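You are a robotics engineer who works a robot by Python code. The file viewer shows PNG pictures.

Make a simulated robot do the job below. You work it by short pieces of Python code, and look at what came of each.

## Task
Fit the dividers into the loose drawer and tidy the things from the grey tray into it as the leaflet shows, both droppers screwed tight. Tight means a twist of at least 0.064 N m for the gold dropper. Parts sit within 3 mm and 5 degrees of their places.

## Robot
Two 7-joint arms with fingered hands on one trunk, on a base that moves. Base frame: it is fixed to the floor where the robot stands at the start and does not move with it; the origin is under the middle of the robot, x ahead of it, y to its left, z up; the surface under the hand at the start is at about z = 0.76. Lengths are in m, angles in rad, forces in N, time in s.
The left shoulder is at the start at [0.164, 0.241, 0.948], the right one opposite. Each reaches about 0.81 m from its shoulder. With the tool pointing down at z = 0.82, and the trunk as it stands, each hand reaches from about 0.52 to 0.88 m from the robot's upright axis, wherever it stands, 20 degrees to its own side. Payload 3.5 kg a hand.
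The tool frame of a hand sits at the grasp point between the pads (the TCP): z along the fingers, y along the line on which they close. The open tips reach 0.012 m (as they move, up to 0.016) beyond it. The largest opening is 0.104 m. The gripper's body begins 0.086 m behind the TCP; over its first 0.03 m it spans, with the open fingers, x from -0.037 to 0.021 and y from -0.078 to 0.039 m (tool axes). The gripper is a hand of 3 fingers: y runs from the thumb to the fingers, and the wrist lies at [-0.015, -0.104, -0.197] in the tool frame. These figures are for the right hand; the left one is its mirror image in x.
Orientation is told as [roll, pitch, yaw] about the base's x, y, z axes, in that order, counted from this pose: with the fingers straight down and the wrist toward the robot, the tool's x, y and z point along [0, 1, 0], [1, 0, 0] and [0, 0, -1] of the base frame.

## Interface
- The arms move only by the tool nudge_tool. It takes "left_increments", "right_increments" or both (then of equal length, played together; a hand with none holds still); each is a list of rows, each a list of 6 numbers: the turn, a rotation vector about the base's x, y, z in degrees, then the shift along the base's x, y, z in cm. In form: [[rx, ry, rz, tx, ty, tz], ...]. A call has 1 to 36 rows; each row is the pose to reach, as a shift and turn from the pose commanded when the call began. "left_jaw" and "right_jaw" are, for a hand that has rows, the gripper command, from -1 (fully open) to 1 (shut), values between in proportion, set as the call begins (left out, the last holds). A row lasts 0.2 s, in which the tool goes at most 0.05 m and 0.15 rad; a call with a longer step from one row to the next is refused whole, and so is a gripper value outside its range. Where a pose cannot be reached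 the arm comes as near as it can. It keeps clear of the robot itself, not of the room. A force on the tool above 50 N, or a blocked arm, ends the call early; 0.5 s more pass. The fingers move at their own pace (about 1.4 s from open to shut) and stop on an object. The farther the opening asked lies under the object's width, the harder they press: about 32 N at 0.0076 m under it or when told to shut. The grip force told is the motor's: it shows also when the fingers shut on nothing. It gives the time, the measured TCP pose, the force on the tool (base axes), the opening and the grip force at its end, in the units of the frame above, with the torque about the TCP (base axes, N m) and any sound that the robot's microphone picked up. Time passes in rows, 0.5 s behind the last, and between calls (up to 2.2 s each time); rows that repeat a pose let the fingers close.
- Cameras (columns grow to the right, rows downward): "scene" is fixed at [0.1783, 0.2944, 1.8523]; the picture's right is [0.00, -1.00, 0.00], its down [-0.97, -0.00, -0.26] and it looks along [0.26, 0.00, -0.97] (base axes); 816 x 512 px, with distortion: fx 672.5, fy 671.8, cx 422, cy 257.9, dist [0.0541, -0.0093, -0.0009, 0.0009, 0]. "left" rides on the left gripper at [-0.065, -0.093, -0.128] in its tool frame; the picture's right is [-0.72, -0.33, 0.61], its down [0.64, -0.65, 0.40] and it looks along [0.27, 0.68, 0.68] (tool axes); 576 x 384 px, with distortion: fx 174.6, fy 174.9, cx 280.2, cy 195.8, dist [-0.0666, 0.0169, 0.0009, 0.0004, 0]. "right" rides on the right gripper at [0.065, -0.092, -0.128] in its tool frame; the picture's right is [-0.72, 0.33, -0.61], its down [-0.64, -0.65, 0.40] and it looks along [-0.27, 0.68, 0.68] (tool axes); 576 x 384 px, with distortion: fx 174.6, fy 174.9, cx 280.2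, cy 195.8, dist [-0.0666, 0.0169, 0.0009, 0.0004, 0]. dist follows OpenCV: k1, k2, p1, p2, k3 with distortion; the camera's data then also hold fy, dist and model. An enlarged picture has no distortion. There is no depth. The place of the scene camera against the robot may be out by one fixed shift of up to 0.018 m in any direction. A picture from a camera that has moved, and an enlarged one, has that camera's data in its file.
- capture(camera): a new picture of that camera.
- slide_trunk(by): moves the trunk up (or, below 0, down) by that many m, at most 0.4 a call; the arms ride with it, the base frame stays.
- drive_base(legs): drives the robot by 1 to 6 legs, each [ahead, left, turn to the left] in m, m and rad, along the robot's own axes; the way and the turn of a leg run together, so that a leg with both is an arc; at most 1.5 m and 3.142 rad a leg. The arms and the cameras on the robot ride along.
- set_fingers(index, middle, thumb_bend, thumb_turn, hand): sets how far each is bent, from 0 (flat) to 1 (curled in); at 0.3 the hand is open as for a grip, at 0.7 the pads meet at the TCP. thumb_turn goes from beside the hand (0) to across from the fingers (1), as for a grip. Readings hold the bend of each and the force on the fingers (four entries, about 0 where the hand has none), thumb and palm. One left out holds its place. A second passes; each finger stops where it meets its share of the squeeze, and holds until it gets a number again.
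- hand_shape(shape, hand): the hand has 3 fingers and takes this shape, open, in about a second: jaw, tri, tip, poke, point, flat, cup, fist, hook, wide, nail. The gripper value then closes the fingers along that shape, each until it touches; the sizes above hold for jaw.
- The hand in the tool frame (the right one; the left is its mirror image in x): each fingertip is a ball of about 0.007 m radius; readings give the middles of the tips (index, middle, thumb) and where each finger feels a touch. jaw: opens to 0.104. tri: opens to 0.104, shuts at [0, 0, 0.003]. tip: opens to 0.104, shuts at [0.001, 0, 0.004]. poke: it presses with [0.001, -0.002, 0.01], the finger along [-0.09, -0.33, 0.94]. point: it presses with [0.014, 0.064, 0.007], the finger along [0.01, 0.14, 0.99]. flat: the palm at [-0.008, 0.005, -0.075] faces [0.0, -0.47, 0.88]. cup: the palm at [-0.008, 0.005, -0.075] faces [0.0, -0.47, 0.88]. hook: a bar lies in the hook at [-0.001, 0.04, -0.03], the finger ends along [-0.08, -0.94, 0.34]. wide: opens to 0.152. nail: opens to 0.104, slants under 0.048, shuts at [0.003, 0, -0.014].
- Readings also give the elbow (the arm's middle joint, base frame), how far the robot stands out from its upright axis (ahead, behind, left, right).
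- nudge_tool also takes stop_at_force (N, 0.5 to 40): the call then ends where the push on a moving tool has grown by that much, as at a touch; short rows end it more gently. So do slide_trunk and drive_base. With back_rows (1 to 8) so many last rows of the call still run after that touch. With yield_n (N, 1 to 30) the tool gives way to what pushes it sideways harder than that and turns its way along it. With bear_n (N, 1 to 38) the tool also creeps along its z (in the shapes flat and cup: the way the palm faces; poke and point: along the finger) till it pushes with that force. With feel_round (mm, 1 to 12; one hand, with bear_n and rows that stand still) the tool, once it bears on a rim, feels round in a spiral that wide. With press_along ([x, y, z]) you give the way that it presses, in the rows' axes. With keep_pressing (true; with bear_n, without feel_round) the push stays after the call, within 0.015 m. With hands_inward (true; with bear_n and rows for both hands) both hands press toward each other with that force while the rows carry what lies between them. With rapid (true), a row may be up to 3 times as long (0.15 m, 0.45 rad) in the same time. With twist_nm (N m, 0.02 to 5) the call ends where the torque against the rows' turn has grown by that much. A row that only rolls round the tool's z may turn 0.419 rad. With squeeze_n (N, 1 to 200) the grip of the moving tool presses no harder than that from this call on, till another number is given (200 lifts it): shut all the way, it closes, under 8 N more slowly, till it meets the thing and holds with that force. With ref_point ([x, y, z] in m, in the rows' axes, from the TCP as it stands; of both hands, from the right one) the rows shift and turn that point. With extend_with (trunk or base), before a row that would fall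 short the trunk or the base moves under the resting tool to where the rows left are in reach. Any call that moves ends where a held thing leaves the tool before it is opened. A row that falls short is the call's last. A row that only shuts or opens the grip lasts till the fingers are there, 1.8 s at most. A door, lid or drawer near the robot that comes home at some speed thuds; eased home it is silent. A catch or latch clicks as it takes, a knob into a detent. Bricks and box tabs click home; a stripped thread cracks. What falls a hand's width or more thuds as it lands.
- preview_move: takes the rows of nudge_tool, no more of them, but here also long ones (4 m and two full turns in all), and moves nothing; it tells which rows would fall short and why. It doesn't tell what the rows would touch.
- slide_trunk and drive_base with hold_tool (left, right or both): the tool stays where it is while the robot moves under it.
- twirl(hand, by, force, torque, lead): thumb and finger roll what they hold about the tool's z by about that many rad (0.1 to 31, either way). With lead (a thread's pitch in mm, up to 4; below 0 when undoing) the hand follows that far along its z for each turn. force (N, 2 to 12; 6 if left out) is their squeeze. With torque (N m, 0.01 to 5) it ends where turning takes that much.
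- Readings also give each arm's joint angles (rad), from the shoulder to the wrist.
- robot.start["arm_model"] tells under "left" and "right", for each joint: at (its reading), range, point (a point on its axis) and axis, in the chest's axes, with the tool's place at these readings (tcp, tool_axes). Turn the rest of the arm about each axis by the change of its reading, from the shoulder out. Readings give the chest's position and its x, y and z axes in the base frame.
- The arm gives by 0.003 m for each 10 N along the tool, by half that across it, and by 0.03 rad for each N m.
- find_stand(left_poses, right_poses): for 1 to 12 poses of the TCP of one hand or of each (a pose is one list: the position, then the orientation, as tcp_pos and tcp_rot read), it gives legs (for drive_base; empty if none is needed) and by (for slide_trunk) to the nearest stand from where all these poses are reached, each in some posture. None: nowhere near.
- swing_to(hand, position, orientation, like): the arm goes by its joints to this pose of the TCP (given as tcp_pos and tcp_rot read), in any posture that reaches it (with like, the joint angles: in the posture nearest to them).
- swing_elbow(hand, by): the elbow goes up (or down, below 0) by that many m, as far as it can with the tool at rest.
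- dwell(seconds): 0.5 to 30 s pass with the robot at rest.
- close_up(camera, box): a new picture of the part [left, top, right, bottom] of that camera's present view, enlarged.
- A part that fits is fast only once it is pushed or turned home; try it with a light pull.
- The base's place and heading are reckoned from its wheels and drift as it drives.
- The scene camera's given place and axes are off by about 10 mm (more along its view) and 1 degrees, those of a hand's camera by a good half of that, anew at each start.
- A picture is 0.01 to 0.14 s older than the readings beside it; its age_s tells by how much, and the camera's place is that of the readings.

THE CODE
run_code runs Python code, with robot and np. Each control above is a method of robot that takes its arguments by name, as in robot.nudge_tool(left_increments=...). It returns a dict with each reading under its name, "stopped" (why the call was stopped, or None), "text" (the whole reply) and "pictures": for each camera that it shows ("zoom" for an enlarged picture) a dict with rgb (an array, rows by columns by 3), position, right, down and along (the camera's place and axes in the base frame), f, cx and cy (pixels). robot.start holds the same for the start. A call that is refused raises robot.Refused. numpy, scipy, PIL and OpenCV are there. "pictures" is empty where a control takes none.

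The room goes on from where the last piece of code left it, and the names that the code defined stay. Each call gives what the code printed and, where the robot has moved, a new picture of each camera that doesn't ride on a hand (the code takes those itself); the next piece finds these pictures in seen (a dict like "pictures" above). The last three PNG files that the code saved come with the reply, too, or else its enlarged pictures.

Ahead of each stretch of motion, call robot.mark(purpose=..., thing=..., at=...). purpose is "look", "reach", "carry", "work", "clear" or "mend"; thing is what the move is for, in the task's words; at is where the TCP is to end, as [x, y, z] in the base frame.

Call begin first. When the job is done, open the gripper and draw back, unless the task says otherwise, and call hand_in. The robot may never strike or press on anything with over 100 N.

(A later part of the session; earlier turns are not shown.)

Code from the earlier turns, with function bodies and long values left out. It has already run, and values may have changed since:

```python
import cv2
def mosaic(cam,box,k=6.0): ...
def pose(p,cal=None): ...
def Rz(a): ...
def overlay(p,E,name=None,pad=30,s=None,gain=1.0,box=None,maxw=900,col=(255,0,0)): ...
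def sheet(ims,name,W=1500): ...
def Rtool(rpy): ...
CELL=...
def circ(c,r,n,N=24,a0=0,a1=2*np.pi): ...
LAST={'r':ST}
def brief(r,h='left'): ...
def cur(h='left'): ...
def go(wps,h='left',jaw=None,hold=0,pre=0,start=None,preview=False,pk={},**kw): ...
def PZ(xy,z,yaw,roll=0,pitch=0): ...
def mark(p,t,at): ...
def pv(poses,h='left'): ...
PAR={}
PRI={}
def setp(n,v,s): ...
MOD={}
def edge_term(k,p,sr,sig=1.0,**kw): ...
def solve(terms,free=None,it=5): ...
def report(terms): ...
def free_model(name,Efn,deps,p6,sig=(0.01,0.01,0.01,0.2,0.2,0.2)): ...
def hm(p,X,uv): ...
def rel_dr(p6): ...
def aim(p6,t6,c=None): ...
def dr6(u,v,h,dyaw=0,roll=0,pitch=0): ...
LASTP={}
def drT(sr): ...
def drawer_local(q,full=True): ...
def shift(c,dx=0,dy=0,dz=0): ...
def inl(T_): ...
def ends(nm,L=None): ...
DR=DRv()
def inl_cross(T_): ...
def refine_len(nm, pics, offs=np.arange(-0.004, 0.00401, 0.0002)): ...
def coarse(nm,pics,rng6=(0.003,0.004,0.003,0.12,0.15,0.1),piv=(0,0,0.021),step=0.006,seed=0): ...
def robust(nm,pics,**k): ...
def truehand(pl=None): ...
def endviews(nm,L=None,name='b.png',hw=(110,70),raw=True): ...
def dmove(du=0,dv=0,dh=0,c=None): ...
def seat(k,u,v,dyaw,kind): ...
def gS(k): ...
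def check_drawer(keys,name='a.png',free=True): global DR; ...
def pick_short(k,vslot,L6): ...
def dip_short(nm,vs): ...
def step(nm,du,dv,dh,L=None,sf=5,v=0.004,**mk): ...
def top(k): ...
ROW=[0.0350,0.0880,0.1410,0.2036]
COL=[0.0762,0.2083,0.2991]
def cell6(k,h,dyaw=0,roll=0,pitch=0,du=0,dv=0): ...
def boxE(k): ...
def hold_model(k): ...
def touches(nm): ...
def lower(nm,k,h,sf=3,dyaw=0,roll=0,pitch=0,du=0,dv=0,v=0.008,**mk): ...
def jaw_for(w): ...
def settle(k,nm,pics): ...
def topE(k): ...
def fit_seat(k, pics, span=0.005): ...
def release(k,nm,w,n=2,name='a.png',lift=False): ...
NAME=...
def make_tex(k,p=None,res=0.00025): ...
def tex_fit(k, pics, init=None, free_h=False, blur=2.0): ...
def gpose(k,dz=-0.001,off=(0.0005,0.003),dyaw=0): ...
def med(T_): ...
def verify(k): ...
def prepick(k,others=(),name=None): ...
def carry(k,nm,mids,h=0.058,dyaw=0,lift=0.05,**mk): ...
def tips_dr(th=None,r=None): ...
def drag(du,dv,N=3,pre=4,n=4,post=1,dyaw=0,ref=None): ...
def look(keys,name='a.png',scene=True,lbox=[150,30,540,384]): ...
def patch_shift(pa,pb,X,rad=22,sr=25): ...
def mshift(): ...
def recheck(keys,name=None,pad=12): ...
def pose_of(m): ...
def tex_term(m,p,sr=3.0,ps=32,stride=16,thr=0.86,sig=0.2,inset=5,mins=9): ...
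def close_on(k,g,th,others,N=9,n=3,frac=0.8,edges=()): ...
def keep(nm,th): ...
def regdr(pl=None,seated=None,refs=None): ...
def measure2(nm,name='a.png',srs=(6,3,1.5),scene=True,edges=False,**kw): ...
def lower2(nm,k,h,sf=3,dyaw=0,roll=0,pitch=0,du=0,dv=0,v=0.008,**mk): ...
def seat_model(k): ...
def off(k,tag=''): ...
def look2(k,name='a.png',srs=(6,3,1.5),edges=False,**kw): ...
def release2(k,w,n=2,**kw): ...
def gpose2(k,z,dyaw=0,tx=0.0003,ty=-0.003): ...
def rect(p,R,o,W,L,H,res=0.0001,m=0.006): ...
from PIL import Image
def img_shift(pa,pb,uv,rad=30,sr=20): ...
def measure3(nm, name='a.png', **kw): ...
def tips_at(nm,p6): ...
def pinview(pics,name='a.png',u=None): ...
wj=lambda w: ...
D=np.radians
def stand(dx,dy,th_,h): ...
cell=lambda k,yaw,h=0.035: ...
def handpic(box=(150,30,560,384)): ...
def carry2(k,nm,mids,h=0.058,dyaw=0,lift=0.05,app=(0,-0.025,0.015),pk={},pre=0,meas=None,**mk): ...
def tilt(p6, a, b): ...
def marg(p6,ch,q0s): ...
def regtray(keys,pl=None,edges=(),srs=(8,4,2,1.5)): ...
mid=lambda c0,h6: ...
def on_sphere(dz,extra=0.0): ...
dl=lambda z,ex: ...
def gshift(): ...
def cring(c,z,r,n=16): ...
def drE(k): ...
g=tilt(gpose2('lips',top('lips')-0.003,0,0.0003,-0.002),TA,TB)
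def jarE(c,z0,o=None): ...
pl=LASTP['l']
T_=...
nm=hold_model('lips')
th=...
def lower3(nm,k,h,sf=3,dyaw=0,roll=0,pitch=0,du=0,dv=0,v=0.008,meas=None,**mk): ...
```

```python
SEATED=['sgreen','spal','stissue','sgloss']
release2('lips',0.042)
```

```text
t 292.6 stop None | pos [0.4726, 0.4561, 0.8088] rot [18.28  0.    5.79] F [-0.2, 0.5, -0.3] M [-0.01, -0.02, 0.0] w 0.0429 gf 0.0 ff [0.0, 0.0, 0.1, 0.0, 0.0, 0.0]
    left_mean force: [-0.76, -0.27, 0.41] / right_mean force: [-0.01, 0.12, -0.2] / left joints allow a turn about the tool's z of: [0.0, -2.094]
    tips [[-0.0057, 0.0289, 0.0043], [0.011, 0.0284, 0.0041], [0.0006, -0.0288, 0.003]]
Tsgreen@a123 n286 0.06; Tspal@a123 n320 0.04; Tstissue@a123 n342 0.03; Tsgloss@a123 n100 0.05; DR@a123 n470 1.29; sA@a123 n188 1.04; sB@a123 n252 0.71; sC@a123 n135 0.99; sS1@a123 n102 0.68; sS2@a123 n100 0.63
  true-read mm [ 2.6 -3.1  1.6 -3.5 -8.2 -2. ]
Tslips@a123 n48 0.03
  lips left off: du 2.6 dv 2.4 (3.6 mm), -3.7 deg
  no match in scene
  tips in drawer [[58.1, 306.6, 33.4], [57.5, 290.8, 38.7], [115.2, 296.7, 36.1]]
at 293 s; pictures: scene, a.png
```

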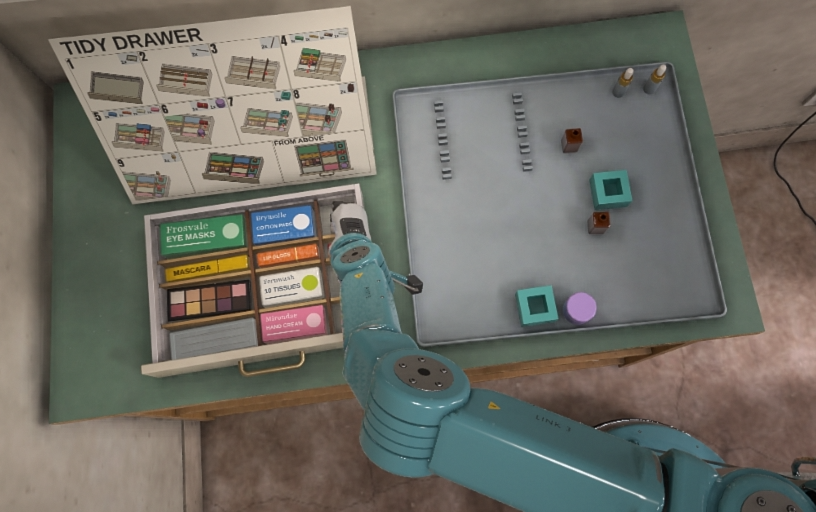

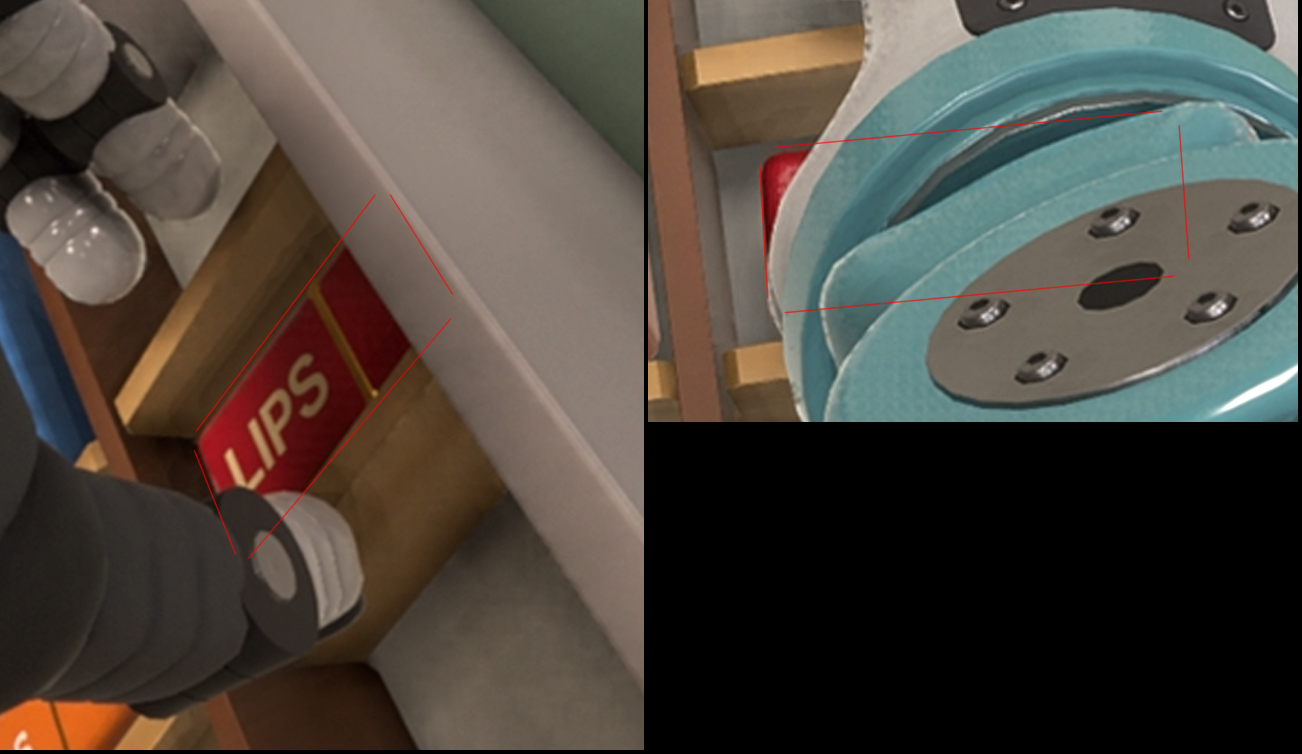

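```python
t=tips_dr(); d=(np.array([94.8,302.5,31.8])-t[0])/1000; print(d)
wps=[dmove(0.002,0,0.004),dmove(d[0]*0.9,d[1],0.004),dmove(*d)]; pk=dict(v=0.012,blend=0.004,vend=0.003)
rr=go(wps+[dmove(d[0],d[1],d[2]-0.005),dmove(d[0]-0.008,d[1]-0.006,d[2]-0.005)],preview=True,pk=pk)
if 'every row' in rr['text']:
    mark('mend',NAME['lips'],dmove(*d))
    r=go(wps,pk=pk); x0=PAR['slips'].copy(); look2('lips',srs=(3,1.5))
```

```text
[ 0.0367 -0.0041 -0.0016]
6 rows: every row is in reach

5 rows t 294.1 stop None | pos [0.4363, 0.4538, 0.807] rot [18.28  0.    5.79] F [-0.8, 0.2, 0.2] M [-0.03, 0.03, -0.04] w 0.0427 gf 0.0 ff [0.0, 0.0, 0.0, 0.1, 0.0, 0.1]
    left joints allow a turn about the tool's z of: [0.0, -2.443]
    off target mm [ 0.5  0.  -0.2] deg [0. 0. 0.] q [1.412, 1.607, -2.264, 1.34, 0.147, -0.185, 1.471]
Tsgreen@a124 n184 0.08; Tspal@a124 n412 0.04; Tstissue@a124 n302 0.03; DR@a124 n510 1.16; sA@a124 n157 0.91; sB@a124 n197 0.55; sC@a124 n247 0.49; sS1@a124 n120 0.63; sS2@a124 n98 0.42
  true-read mm [ 2.4 -2.9  2.  -4.3 -8.7 -1.8]
Tslips@a124 n6 0.03
  lips left off: du 2.6 dv 2.4 (3.5 mm), -4.1 deg
  no match in scene
  tips in drawer [[95.0, 302.3, 31.6], [93.8, 286.4, 37.3], [151.6, 292.3, 34.6]]
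at 294 s; pictures: scene, a.png
```

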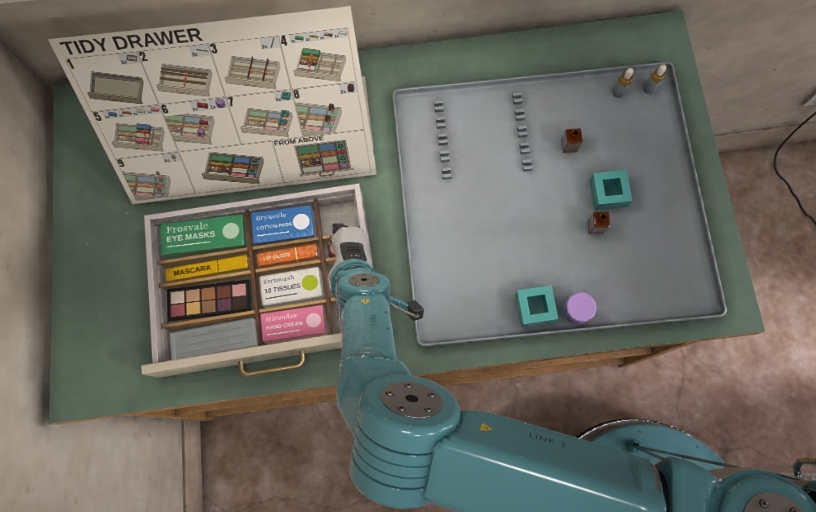

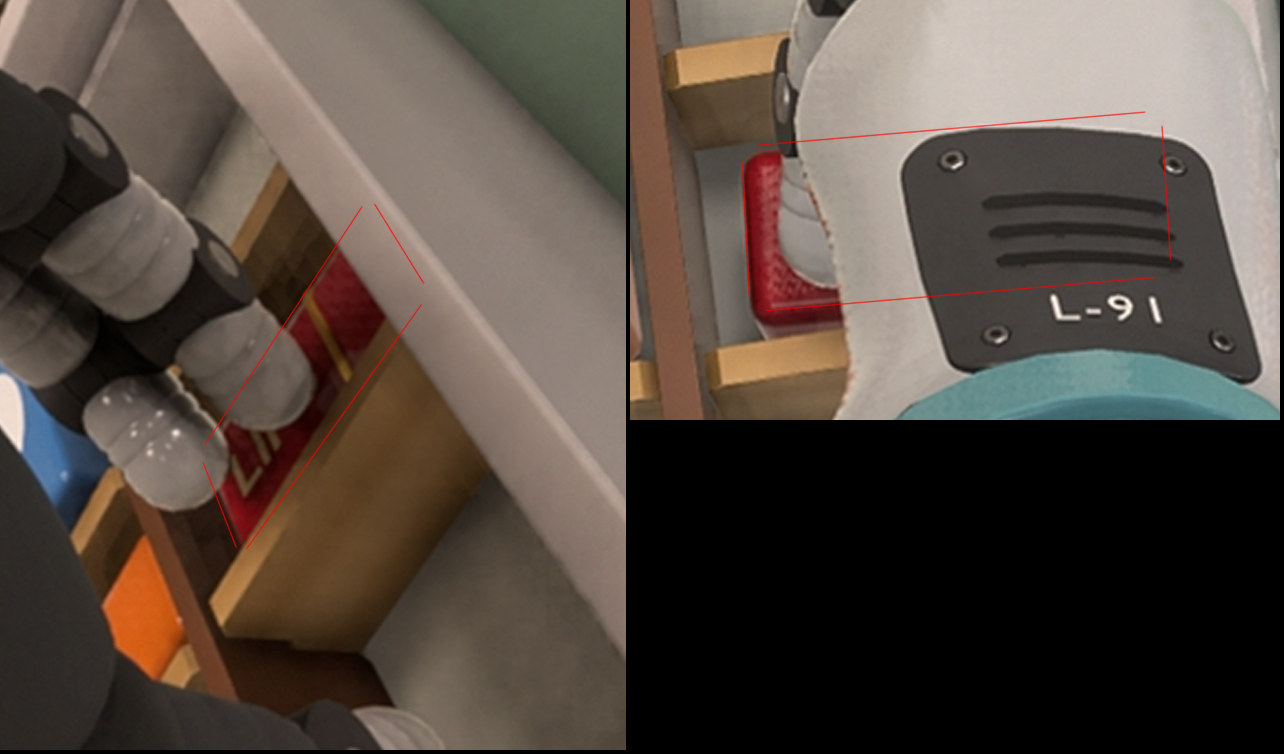

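```python
PAR['slips'][:]=[ROW[1]+0.003,COL[2]+0.0023,D(-3.7)]
GB=[300,220,385,280]; ref_s=mosaic('scene',GB)
def lshift():
    pb=mosaic('scene',GB)
    for uv_,rad in (((0.0795,0.2762),9),((0.0995,0.2745),9)): print('  ',uv_,patch_shift(ref_s,pb,dr6(uv_[0],uv_[1],0.0229)[:3],rad=rad,sr=25))
    return pb
c=cur(); refp=Rtool(c[3:])@np.array(LAST['r']['left_fingertips'][0])
r=drag(-0.006,-0.0032,N=3,pre=4,n=5,post=1,dyaw=D(3),ref=refp)
pb=lshift(); PAR['slips'][:]=[ROW[1]+0.001,COL[2]+0.0005,D(-3)]; look2('lips',srs=(4,2,1.5))
```

```text
t 296.3 stop None | pos [0.4424, 0.4567, 0.8053] rot [17.99  0.11  8.82] F [-0.2, -1.3, 4.6] M [-0.02, -0.1, -0.03] w 0.0411 gf 0.0 ff [3.7, 0.0, 0.1, 0.0, 0.1, 0.1]
    left_touch: [[-0.0104, 0.029, 0.0121], -, -] / left joints allow a turn about the tool's z of: [0.0, -2.269]
   tips [[-0.0059, 0.0283, 0.0046], [0.011, 0.0284, 0.0041], [0.0006, -0.0288, 0.003]]
   (0.0795, 0.2762) (array([-3.21, -1.78]), 0.83)
   (0.0995, 0.2745) (array([-3.27, -1.75]), 0.96)
Tsgreen@a125 n102 0.04; Tspal@a125 n388 0.04; Tstissue@a125 n306 0.03; DR@a125 n504 0.87; sA@a125 n133 0.77; sB@a125 n195 0.66; sC@a125 n261 0.39; sS1@a125 n111 0.36; sS2@a125 n95 0.47
  true-read mm [ 1.  -3.6  2.8 -3.6 -5.6 -3.5]
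  no match in left
  no match in scene
  tips in drawer [[89.8, 299.6, 30.6], [89.3, 283.7, 36.2], [146.7, 292.5, 33.8]]
at 296 s; pictures: scene, a.png
```

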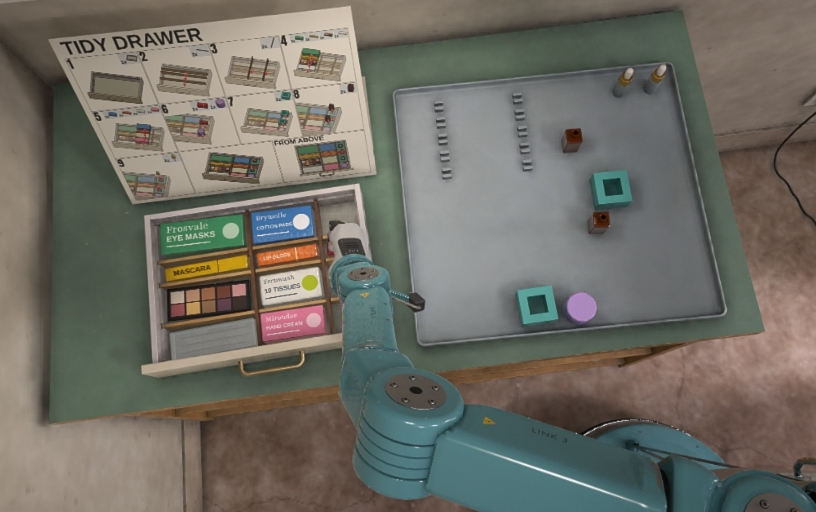

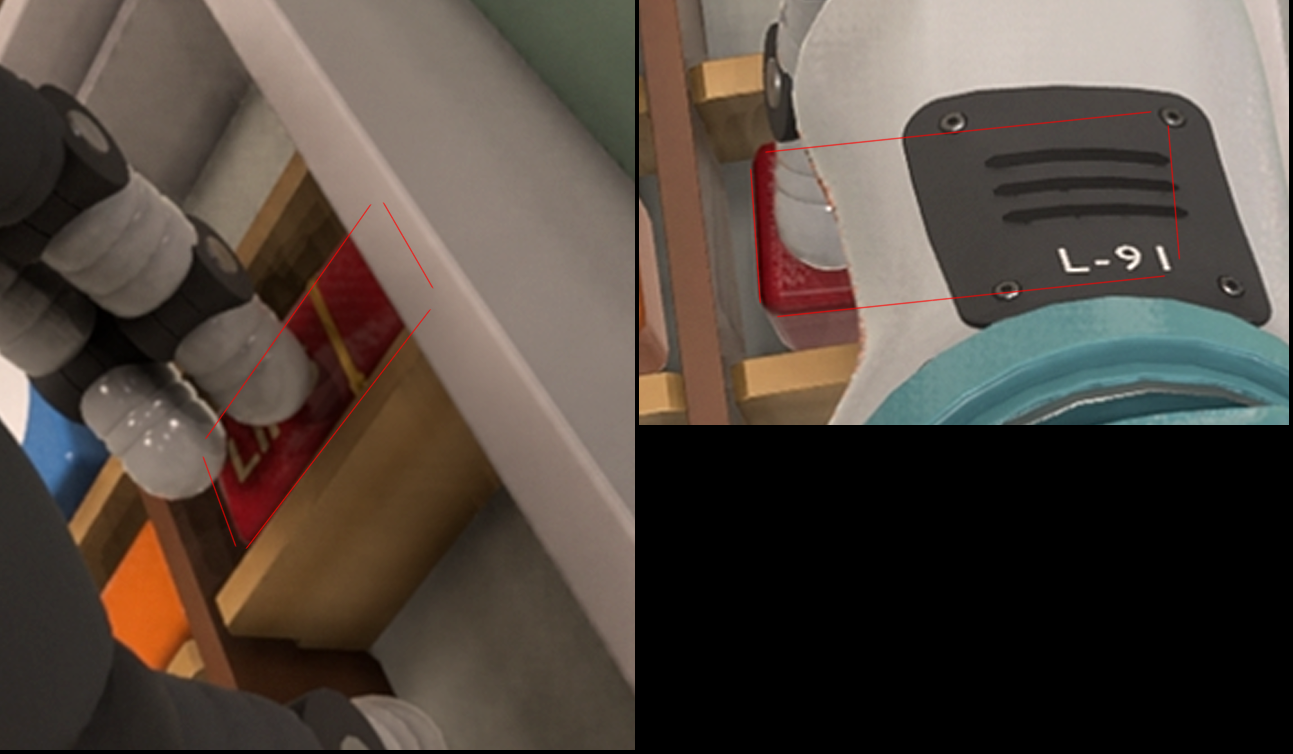

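```python
PAR['slips'][:]=[ROW[1]-0.0002,COL[2]+0.0005,D(-3.7)]
p=mosaic('scene',[505,270,615,335]); old=PAR['pjar'].copy(); PRI['pjar']=(old.copy(),np.array([.01,.01]))
for sr in (6,3): T_=[edge_term('jar',p,sr,thr=1.5)]; solve(T_,free=['pjar'])
report(T_); print('jar moved',(PAR['pjar']-old)*1000)
yaw=D(28); T=Rtool([0,0,yaw]); g=PZ(PAR['pjar']-(T@[0.002,-0.002,0])[:2],PAR['zt'][0]+PAR['djar'][1]-0.0015,yaw); hov=shift(g,dz=0.035); c0=cur()
wps=[(shift(c0,dz=0.012),0.01),shift(c0,dz=0.06),tilt(PZ((0.42,0.25),0.87,D(18)),0,8),shift(hov,0.01,0.03,0.015),hov]
rr=go(wps,preview=True,pk=dict(blend=0.03))
print(pv(wps[1:]+[g,shift(g,dz=0.04),PZ((0.385,0.2),0.875,D(60)),cell('jar',100,0.10),cell('jar',100,0.05)]))
if 'every row' in rr['text']:
    mark('reach',NAME['jar'],g)
    r=go(wps,pk=dict(blend=0.03))
    pl,th=regtray(['teal1','teal2'],edges=['teal1','teal2','jar','bot2'])
    overlay(pl,sum([MOD[k][1]() for k in ('teal1','teal2','bot2','jar','bot1')],[]),'a.png',pad=60,maxw=900,gain=1.3)
    pb=mosaic('scene',[300,215,385,285])
    for sr in (3,1.5): T_=[tex_term('slips',pb,sr)]; solve(T_,free=['slips'])
    report(T_); off('lips'); overlay(pb,topE('lips'),'b.png',pad=110,maxw=700)
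```

```text
jar@scene n81 0.28
jar moved [-0.0237  0.0119]
15 rows: every row is in reach

every row is in reach 
15 rows t 299.8 stop None | pos [0.3803, 0.0669, 0.8391] rot [ 0.06  0.   28.13] F [-0.3, -1.0, -0.1] M [0.02, 0.03, 0.01] w 0.0426 gf 0.0 ff [0.1, 0.0, 0.0, 0.0, 0.0, 0.1]
    left joints allow a turn about the tool's z of: [1.222, -1.047]
    off target mm [-0.1 -1.1 -0.7] deg [0.06 0.   0.13] q [1.328, 1.185, -2.103, 2.386, 0.262, -1.524, 2.262]
Tteal1@a126 n128 0.06; Tteal2@a126 n28 0.03; teal1@a126 n101 0.46; teal2@a126 n13 1.94; jar@a126 n52 1.92; bot2@a126 n60 1.54
  true-read mm [ 1.3 -1.3 -0.3 -0.3 -6.9 -6. ]
Tslips@scene n48 0.01
  lips  off: du -0.3 dv 1.0 (1.0 mm), -3.8 deg
at 300 s; pictures: scene, a.png, b.png
```

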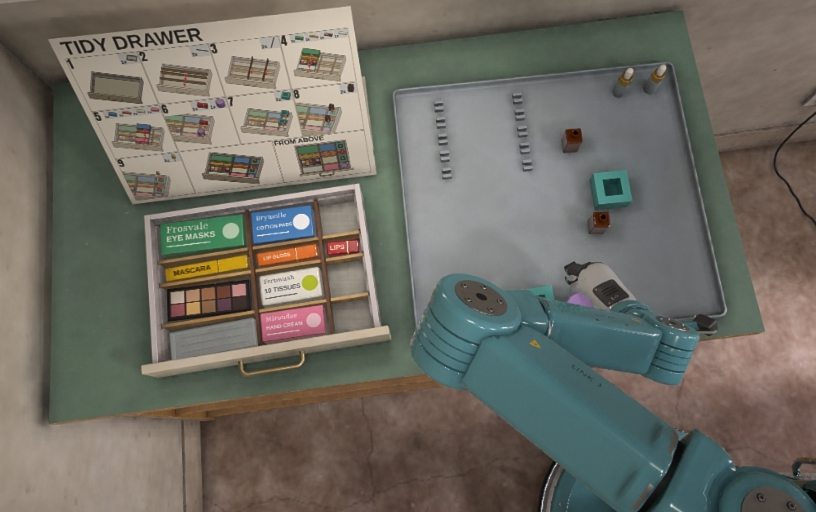

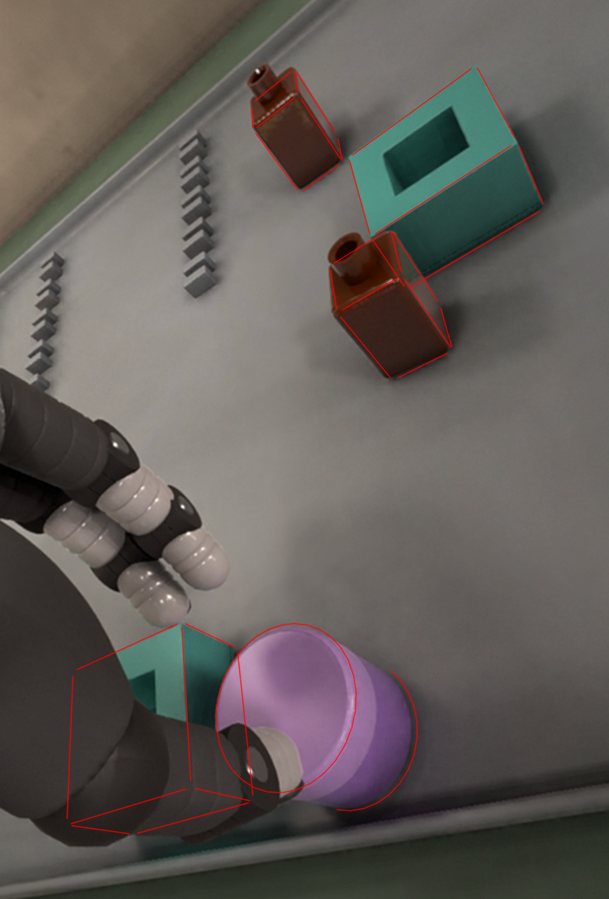

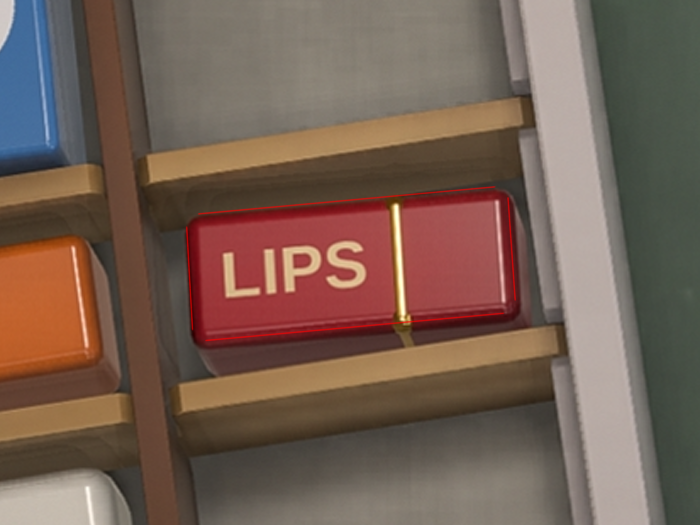

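```python
im=rect(pb,Rz(DR[2]),dr6(ROW[1],COL[2],0)[:3],0.036,0.064,0.0229,res=0.00005,m=0.004).astype(np.float32); ny,nx=im.shape[:2]
red=im[...,0]-im[...,1]*1.3; xs=np.arange(nx//2-380,nx//2+380,10); 
gs=cv2.GaussianBlur(red,(0,0),3); gy=np.gradient(gs,axis=0)
yb=np.array([gy[100:330,x].argmax()+100 for x in xs]); print('back edge',np.degrees(np.arctan(np.polyfit(xs,yb,1)[0])),np.std(yb-np.polyval(np.polyfit(xs,yb,1),xs)))
lum=cv2.GaussianBlur(im.sum(2),(0,0),3)
yh=np.array([lum[560:660,x].argmax()+560 for x in xs]); ok=np.abs(yh-np.polyval(np.polyfit(xs,yh,1),xs))<8; print('highlight',np.degrees(np.arctan(np.polyfit(xs[ok],yh[ok],1)[0])),ok.mean())
gl=np.gradient(cv2.GaussianBlur(im[...,1],(0,0),3),axis=0); yd=np.array([gl[680:800,x].argmax()+680 for x in xs]); print('divider',np.degrees(np.arctan(np.polyfit(xs,yd,1)[0])),np.std(yd-np.polyval(np.polyfit(xs,yd,1),xs)))
v=im.clip(0,255).astype(np.uint8).copy()
for x,a,b,c in zip(xs,yb,yh,yd):
    for y in (a,b,c): cv2.circle(v,(int(x),int(y)),2,(0,255,0),-1)
Image.fromarray(v).save('a.png')
```

```text
back edge 3.881158229060759 2.1696586382019687
highlight -2.1106506910507656 0.2894736842105263
divider -0.08968368279457456 0.41315539136604656
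at 300 s; pictures: a.png
```

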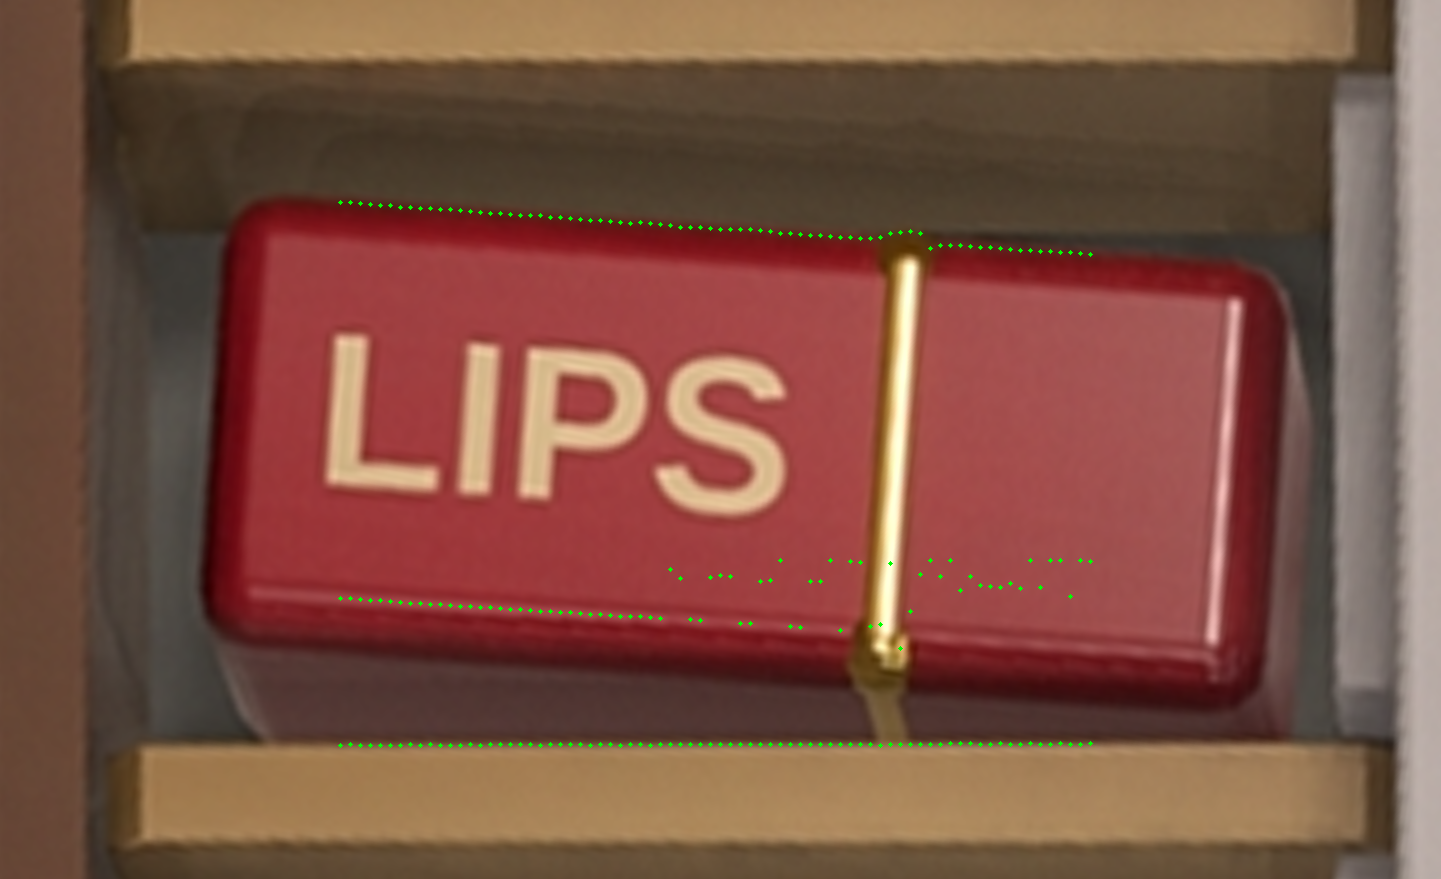

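```python
SEATED=['sgreen','spal','stissue','sgloss','sblue','spink','slips']
r=go([shift(g,dz=0.018),g],start=th,jaw=jaw_for(0.060),pk=dict(v=0.01,vend=0.003,acc=0.004,blend=0.005),stop_at_force=4)
pl,th=regtray(['teal1','teal2'],edges=['teal1','teal2','jar','bot2']); print('true - wanted',((th-g)*1000).round(1))
if r['stopped'] is None and np.abs(th-g)[:3].max()<0.003:
    d=(g-th)[:3]*80; r=robot.nudge_tool(left_increments=[[0,0,0,*d.tolist()]]*5,left_jaw=1.0,squeeze_n=9); brief(r); print(r['left_fingertips'])
    pl,th=regtray(['teal1','teal2'],edges=['teal1','teal2','bot2','bot1'])
    PRI['pjar']=(PAR['pjar'].copy(),np.array([.005,.005])); PRI['djar']=(PAR['djar'].copy(),np.array([.001,.0001])); old=PAR['pjar'].copy()
    for sr in (12,8,5,3): T_=[edge_term('jar',pl,sr,mask=hm,thr=1.5)]; solve(T_,free=['pjar','djar'])
    report(T_); print((PAR['pjar']-old)*1000,PAR['djar'])
overlay(pl,MOD['jar'][1](),'a.png',pad=150,maxw=700,gain=1.3)
```

```text
5 rows t 301.5 stop None | pos [0.3811, 0.0711, 0.8044] rot [ 0.    0.46 28.07] F [0.1, 0.7, 0.5] M [0.0, 0.02, -0.01] w 0.0574 gf 0.0 ff [0.0, 0.0, 0.1, 0.1, 0.1, 0.1]
    left joints allow a turn about the tool's z of: [1.396, -1.222]
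    off target mm [ 0.7  3.1 -0.4] deg [0.   0.46 0.07] q [1.248, 1.147, -2.115, 2.286, 0.199, -1.457, 2.306]
Tteal1@a127 n126 0.03; teal1@a127 n97 0.84; teal2@a127 n2 3.24; jar@a127 n46 0.81; bot2@a127 n61 1.29
  true-read mm [-1.5 -2.5  0.4  0.6 -8.6  3. ]
true - wanted [-0.8  0.6 -0.1  0.6 -0.6  4.3]
t 303.7 stop None | pos [0.3807, 0.071, 0.8049] rot [ 0.    0.46 28.07] F [0.1, 0.0, 0.0] M [0.04, -0.02, 0.01] w 0.0398 gf 9.0 ff [5.0, 3.6, 0.0, 0.0, 8.3, 0.1]
    left_mean force: [0.18, -0.08, 0.09] / left_touch: [[-0.0041, 0.0216, 0.0035], [0.0092, 0.0223, 0.0047], [-0.0003, -0.0227, 0.0035]] / right_mean force: [-0.04, 0.33, -0.05] / left joints allow a turn about the tool's z of: [1.396, -1.222]
[[-0.0061, 0.026, 0.0042], [0.0113, 0.0275, 0.0039], [0.0005, -0.029, 0.0029]]
Tteal1@a128 n126 0.04; teal1@a128 n99 0.84; teal2@a128 n7 2.19; bot2@a128 n58 1.23; bot1@a128 n73 0.76
  true-read mm [-1.  -1.9  0.3 -0.1 -6.6  0.5]
jar@a128 n43 0.98
[0.815 2.806] [0.0241 0.0384]
at 304 s; pictures: scene, a.png
```

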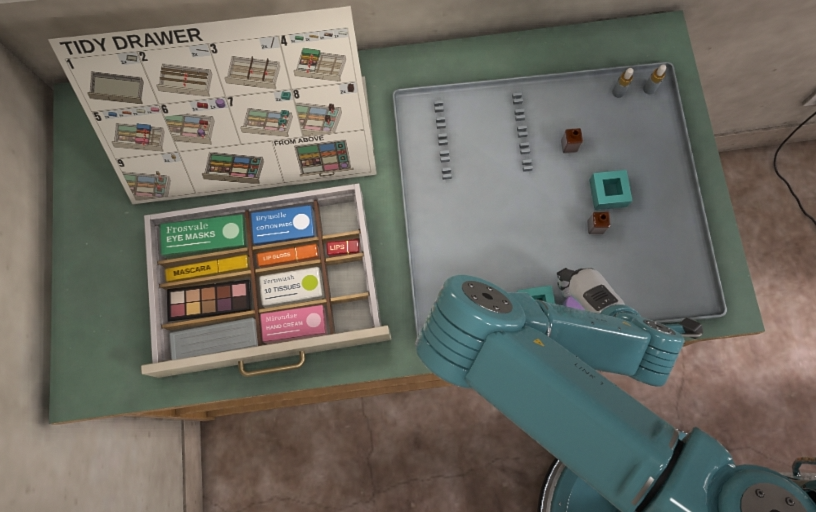

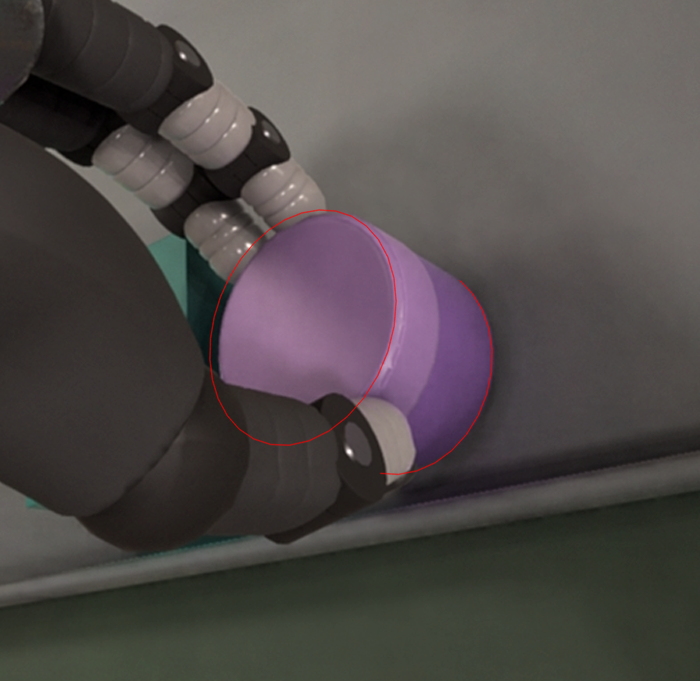

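```python
setp('rjar',[0.0228],[0.002]); setp('cjar',[0.3777,0.0688,PAR['zt'][0]+0.0373],[0.004,0.004,0.00001])
MOD['cjar']=(['cjar','rjar'],lambda:circ(PAR['cjar'],PAR['rjar'][0],[0,0,1],N=40))
def far_arc(pic,frac=-0.25):
    o=pose(pic)[1]; c=PAR['cjar'].copy(); dirn=(c-o)[:2]/np.linalg.norm((c-o)[:2])
    idx=[i for i,e in enumerate(MOD['cjar'][1]()) if ((e[0]+e[1])[:2]/2-c[:2])@dirn>frac*0.023]
    MOD['ajar']=(['cjar','rjar'],lambda:[MOD['cjar'][1]()[i] for i in idx])
far_arc(p,-0.1)
for sr in (5,3): T_=[edge_term('ajar',p,sr,thr=1.5)]; solve(T_,free=['cjar','rjar'])
report(T_); print('scene',PAR['cjar'],PAR['rjar']); im1=overlay(p,MOD['cjar'][1](),pad=40,maxw=600,gain=1.2); JS=PAR['cjar'].copy()
T=Rtool(th[3:]); PAR['cjar'][:2]=(th[:3]+T@[0.0025,-0.001,0])[:2]; PRI['cjar']=(PAR['cjar'].copy(),np.array([.0015,.0015,.002])); far_arc(pl,-0.1)
for sr in (8,5,3): T_=[edge_term('ajar',pl,sr,thr=1.5)]; sd=solve(T_,free=['cjar'])
report(T_); print('hand',PAR['cjar'],sd,'in tool',(PAR['cjar']-th[:3])@T*1000)
sheet([im1,overlay(pl,MOD['cjar'][1](),pad=90,maxw=700,gain=1.4)],'a.png',W=1400)
```

```text
ajar@scene n42 0.20
scene [0.3777 0.0688 0.8053] [0.0232]
ajar@a128 n34 0.27
hand [0.3779 0.0697 0.805 ] {'cjar': array([0.0005, 0.0008, 0.0008])} in tool [ 1.3712 -1.2706  0.2304]
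at 304 s; pictures: a.png
```

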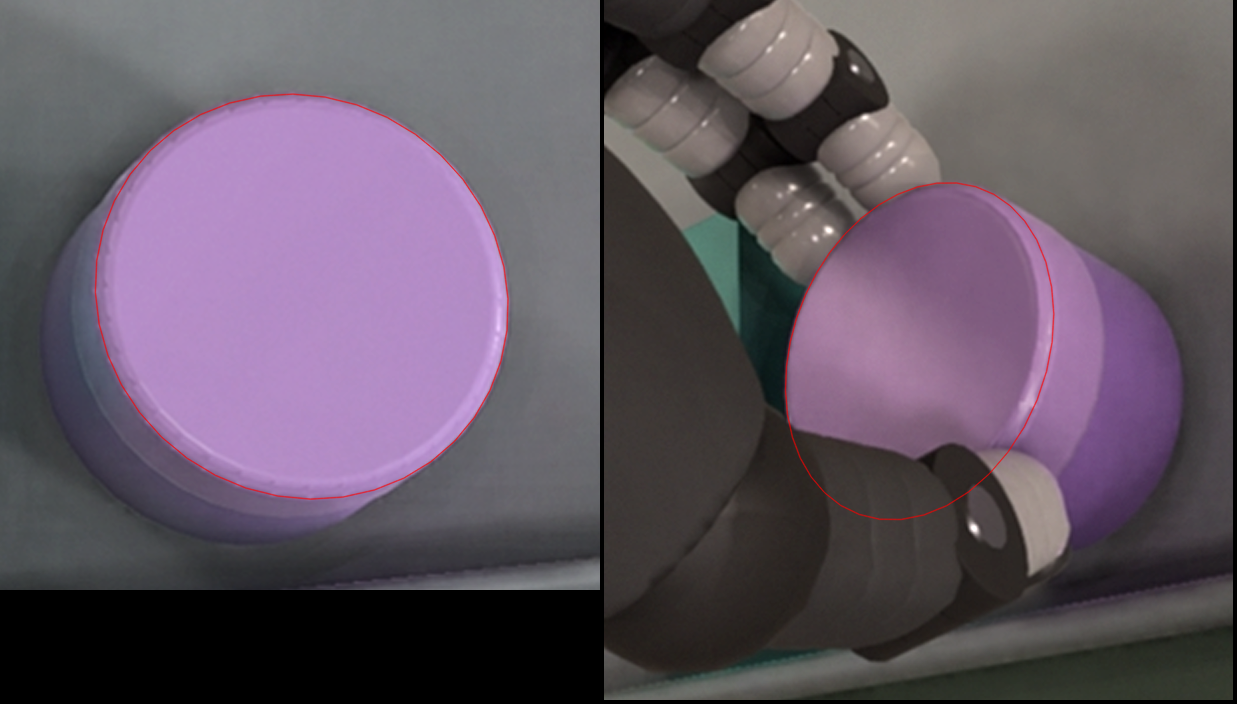

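```python
JH=0.037; JR=0.0232
jE=lambda:circ([0,0,JH],JR,[0,0,1],N=32)+circ([0,0,0.001],0.0225,[0,0,1],N=32)
nm=free_model('jar',jE,[],np.r_[PAR['cjar'][:2],PAR['zt'][0],0,0,th[5]-np.pi/2]); keep(nm,th); touches(nm)
th=carry2('jar',nm,lambda c0,h6:[np.r_[0.39,0.21,0.885,(c0[3:]+h6[3:])/2]],h=0.062,lift=0.05,app=(0.012,-0.04,0.015),meas=measure3)
```

```text
in hand [ 1.4 -1.2 37.2] [  0.08   0.01 -90.  ]
  tips in thing [[7.5, 27.3, 33.0], [-9.9, 28.8, 33.3], [0.9, -27.7, 34.4]] touch [[5.5, 22.9, 33.7], [-7.8, 23.6, 32.5], [1.7, -21.4, 33.8]]
  tips in drawer [[221.0, 659.5, 29.6], [224.9, 642.5, 29.9], [275.3, 670.3, 31.0]]
16 rows: every row is in reach

16 rows t 307.4 stop None | pos [0.3606, 0.4366, 0.871] rot [ 0.17  0.29 99.98] F [0.6, 0.2, -0.2] M [0.01, 0.01, 0.0] w 0.0397 gf 8.8 ff [4.9, 3.6, 0.0, 0.0, 8.1, 0.0]
    left_touch: [[-0.0047, 0.022, 0.0042], [0.0093, 0.0215, 0.0042], [0.0002, -0.0234, 0.003]] / left joints allow a turn about the tool's z of: [2.967, -1.745]
    off target mm [-0.4  1.2  0.3] deg [ 0.18  0.21 -0.04] q [1.412, 1.766, -1.906, 1.702, 0.913, -1.276, 2.185]
Tsgreen@a129 n468 0.07; Tspal@a129 n446 0.07; Tstissue@a129 n344 0.04; Tsgloss@a129 n118 0.04; Tsblue@a129 n354 0.05; Tspink@a129 n268 0.07; Tslips@a129 n54 0.10; DR@a129 n985 0.88; sA@a129 n303 0.76; sB@a129 n313 0.19; sC@a129 n317 0.65; sS1@a129 n202 0.61; sS2@a129 n198 0.68
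  true-read mm [-0.2 -3.1  0.  -3.9 -0.2  0.4]
  u,v,h,roll,pitch,yaw [204.52 300.93  62.35  -0.2   -0.05  -0.02]
  tips in thing [[7.5, 27.3, 33.0], [-9.9, 28.8, 33.3], [0.9, -27.7, 34.4]] touch [[6.1, 23.3, 33.0], [-7.9, 22.8, 33.0], [1.2, -22.1, 34.3]]
  tips in drawer [[197.1, 273.6, 95.3], [214.5, 272.0, 95.6], [203.7, 328.6, 96.8]]
at 307 s; pictures: scene, a.png
```

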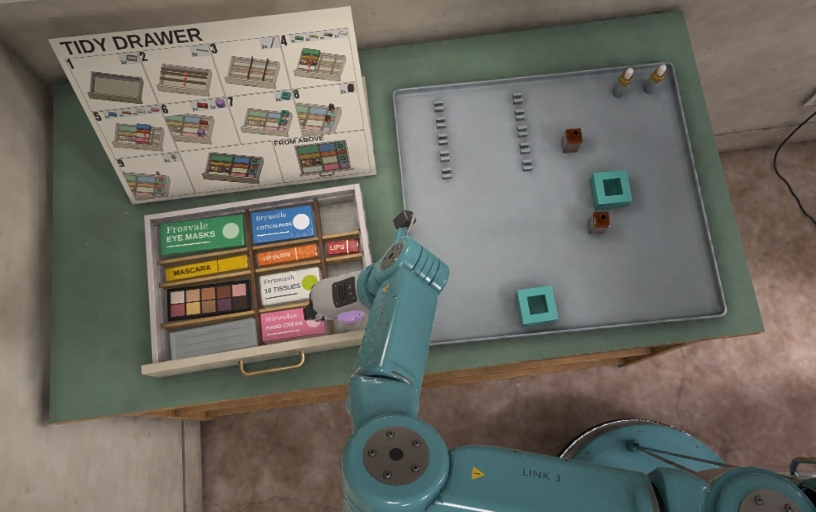

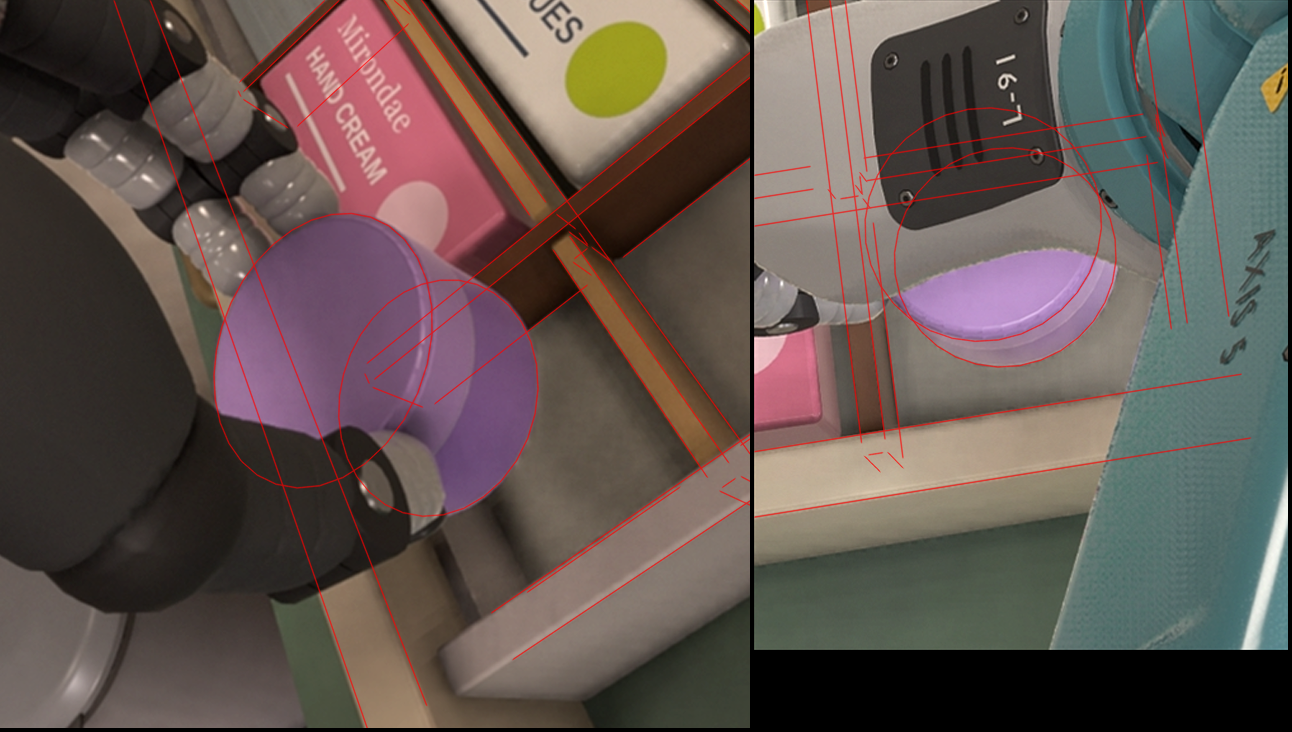

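```python
r=lower3(nm,'jar',0.0197,v=0.01)
```

```text
5 rows: every row is in reach

5 rows t 309.5 stop None | pos [0.3609, 0.4387, 0.8275] rot [ 0.23  0.29 99.98] F [0.9, -0.2, -1.0] M [0.04, 0.0, 0.0] w 0.0397 gf 9.0 ff [4.9, 3.6, 0.0, 0.0, 8.1, 0.1]
    left_touch: [[-0.0035, 0.0221, 0.0042], [0.0092, 0.0223, 0.0048], [0.0005, -0.0234, 0.0034]] / left joints allow a turn about the tool's z of: [2.793, -1.571]
    off target mm [-0.1  3.3 -0.9] deg [ 0.24  0.21 -0.04] q [1.344, 1.663, -1.993, 1.602, 0.913, -1.147, 2.283]
Tsgreen@a130 n450 0.07; Tspal@a130 n422 0.08; Tstissue@a130 n344 0.04; Tsgloss@a130 n118 0.07; Tsblue@a130 n354 0.06; Tspink@a130 n172 0.17; Tslips@a130 n54 0.12; DR@a130 n892 1.09; sA@a130 n258 0.87; sB@a130 n309 0.19; sC@a130 n306 0.64; sS1@a130 n180 0.48; sS2@a130 n187 0.80
  true-read mm [ 0.6 -3.9  1.  -5.  -1.6 -0.2]
  u,v,h,roll,pitch,yaw [203.23 299.79  19.87  -0.12  -0.05  -0.05]
  tips in thing [[7.5, 27.3, 33.0], [-9.9, 28.8, 33.3], [0.9, -27.7, 34.4]] touch [[4.9, 23.4, 33.0], [-7.8, 23.6, 32.4], [0.9, -22.1, 33.9]]
  tips in drawer [[195.8, 272.5, 52.8], [213.2, 271.0, 53.1], [202.4, 327.5, 54.3]]
want 203.6 299.09999999999997 hand err [ 0.4 -0.5  0.2 -0.9  2.  -0.9]
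at 309 s; pictures: scene, a.png
```

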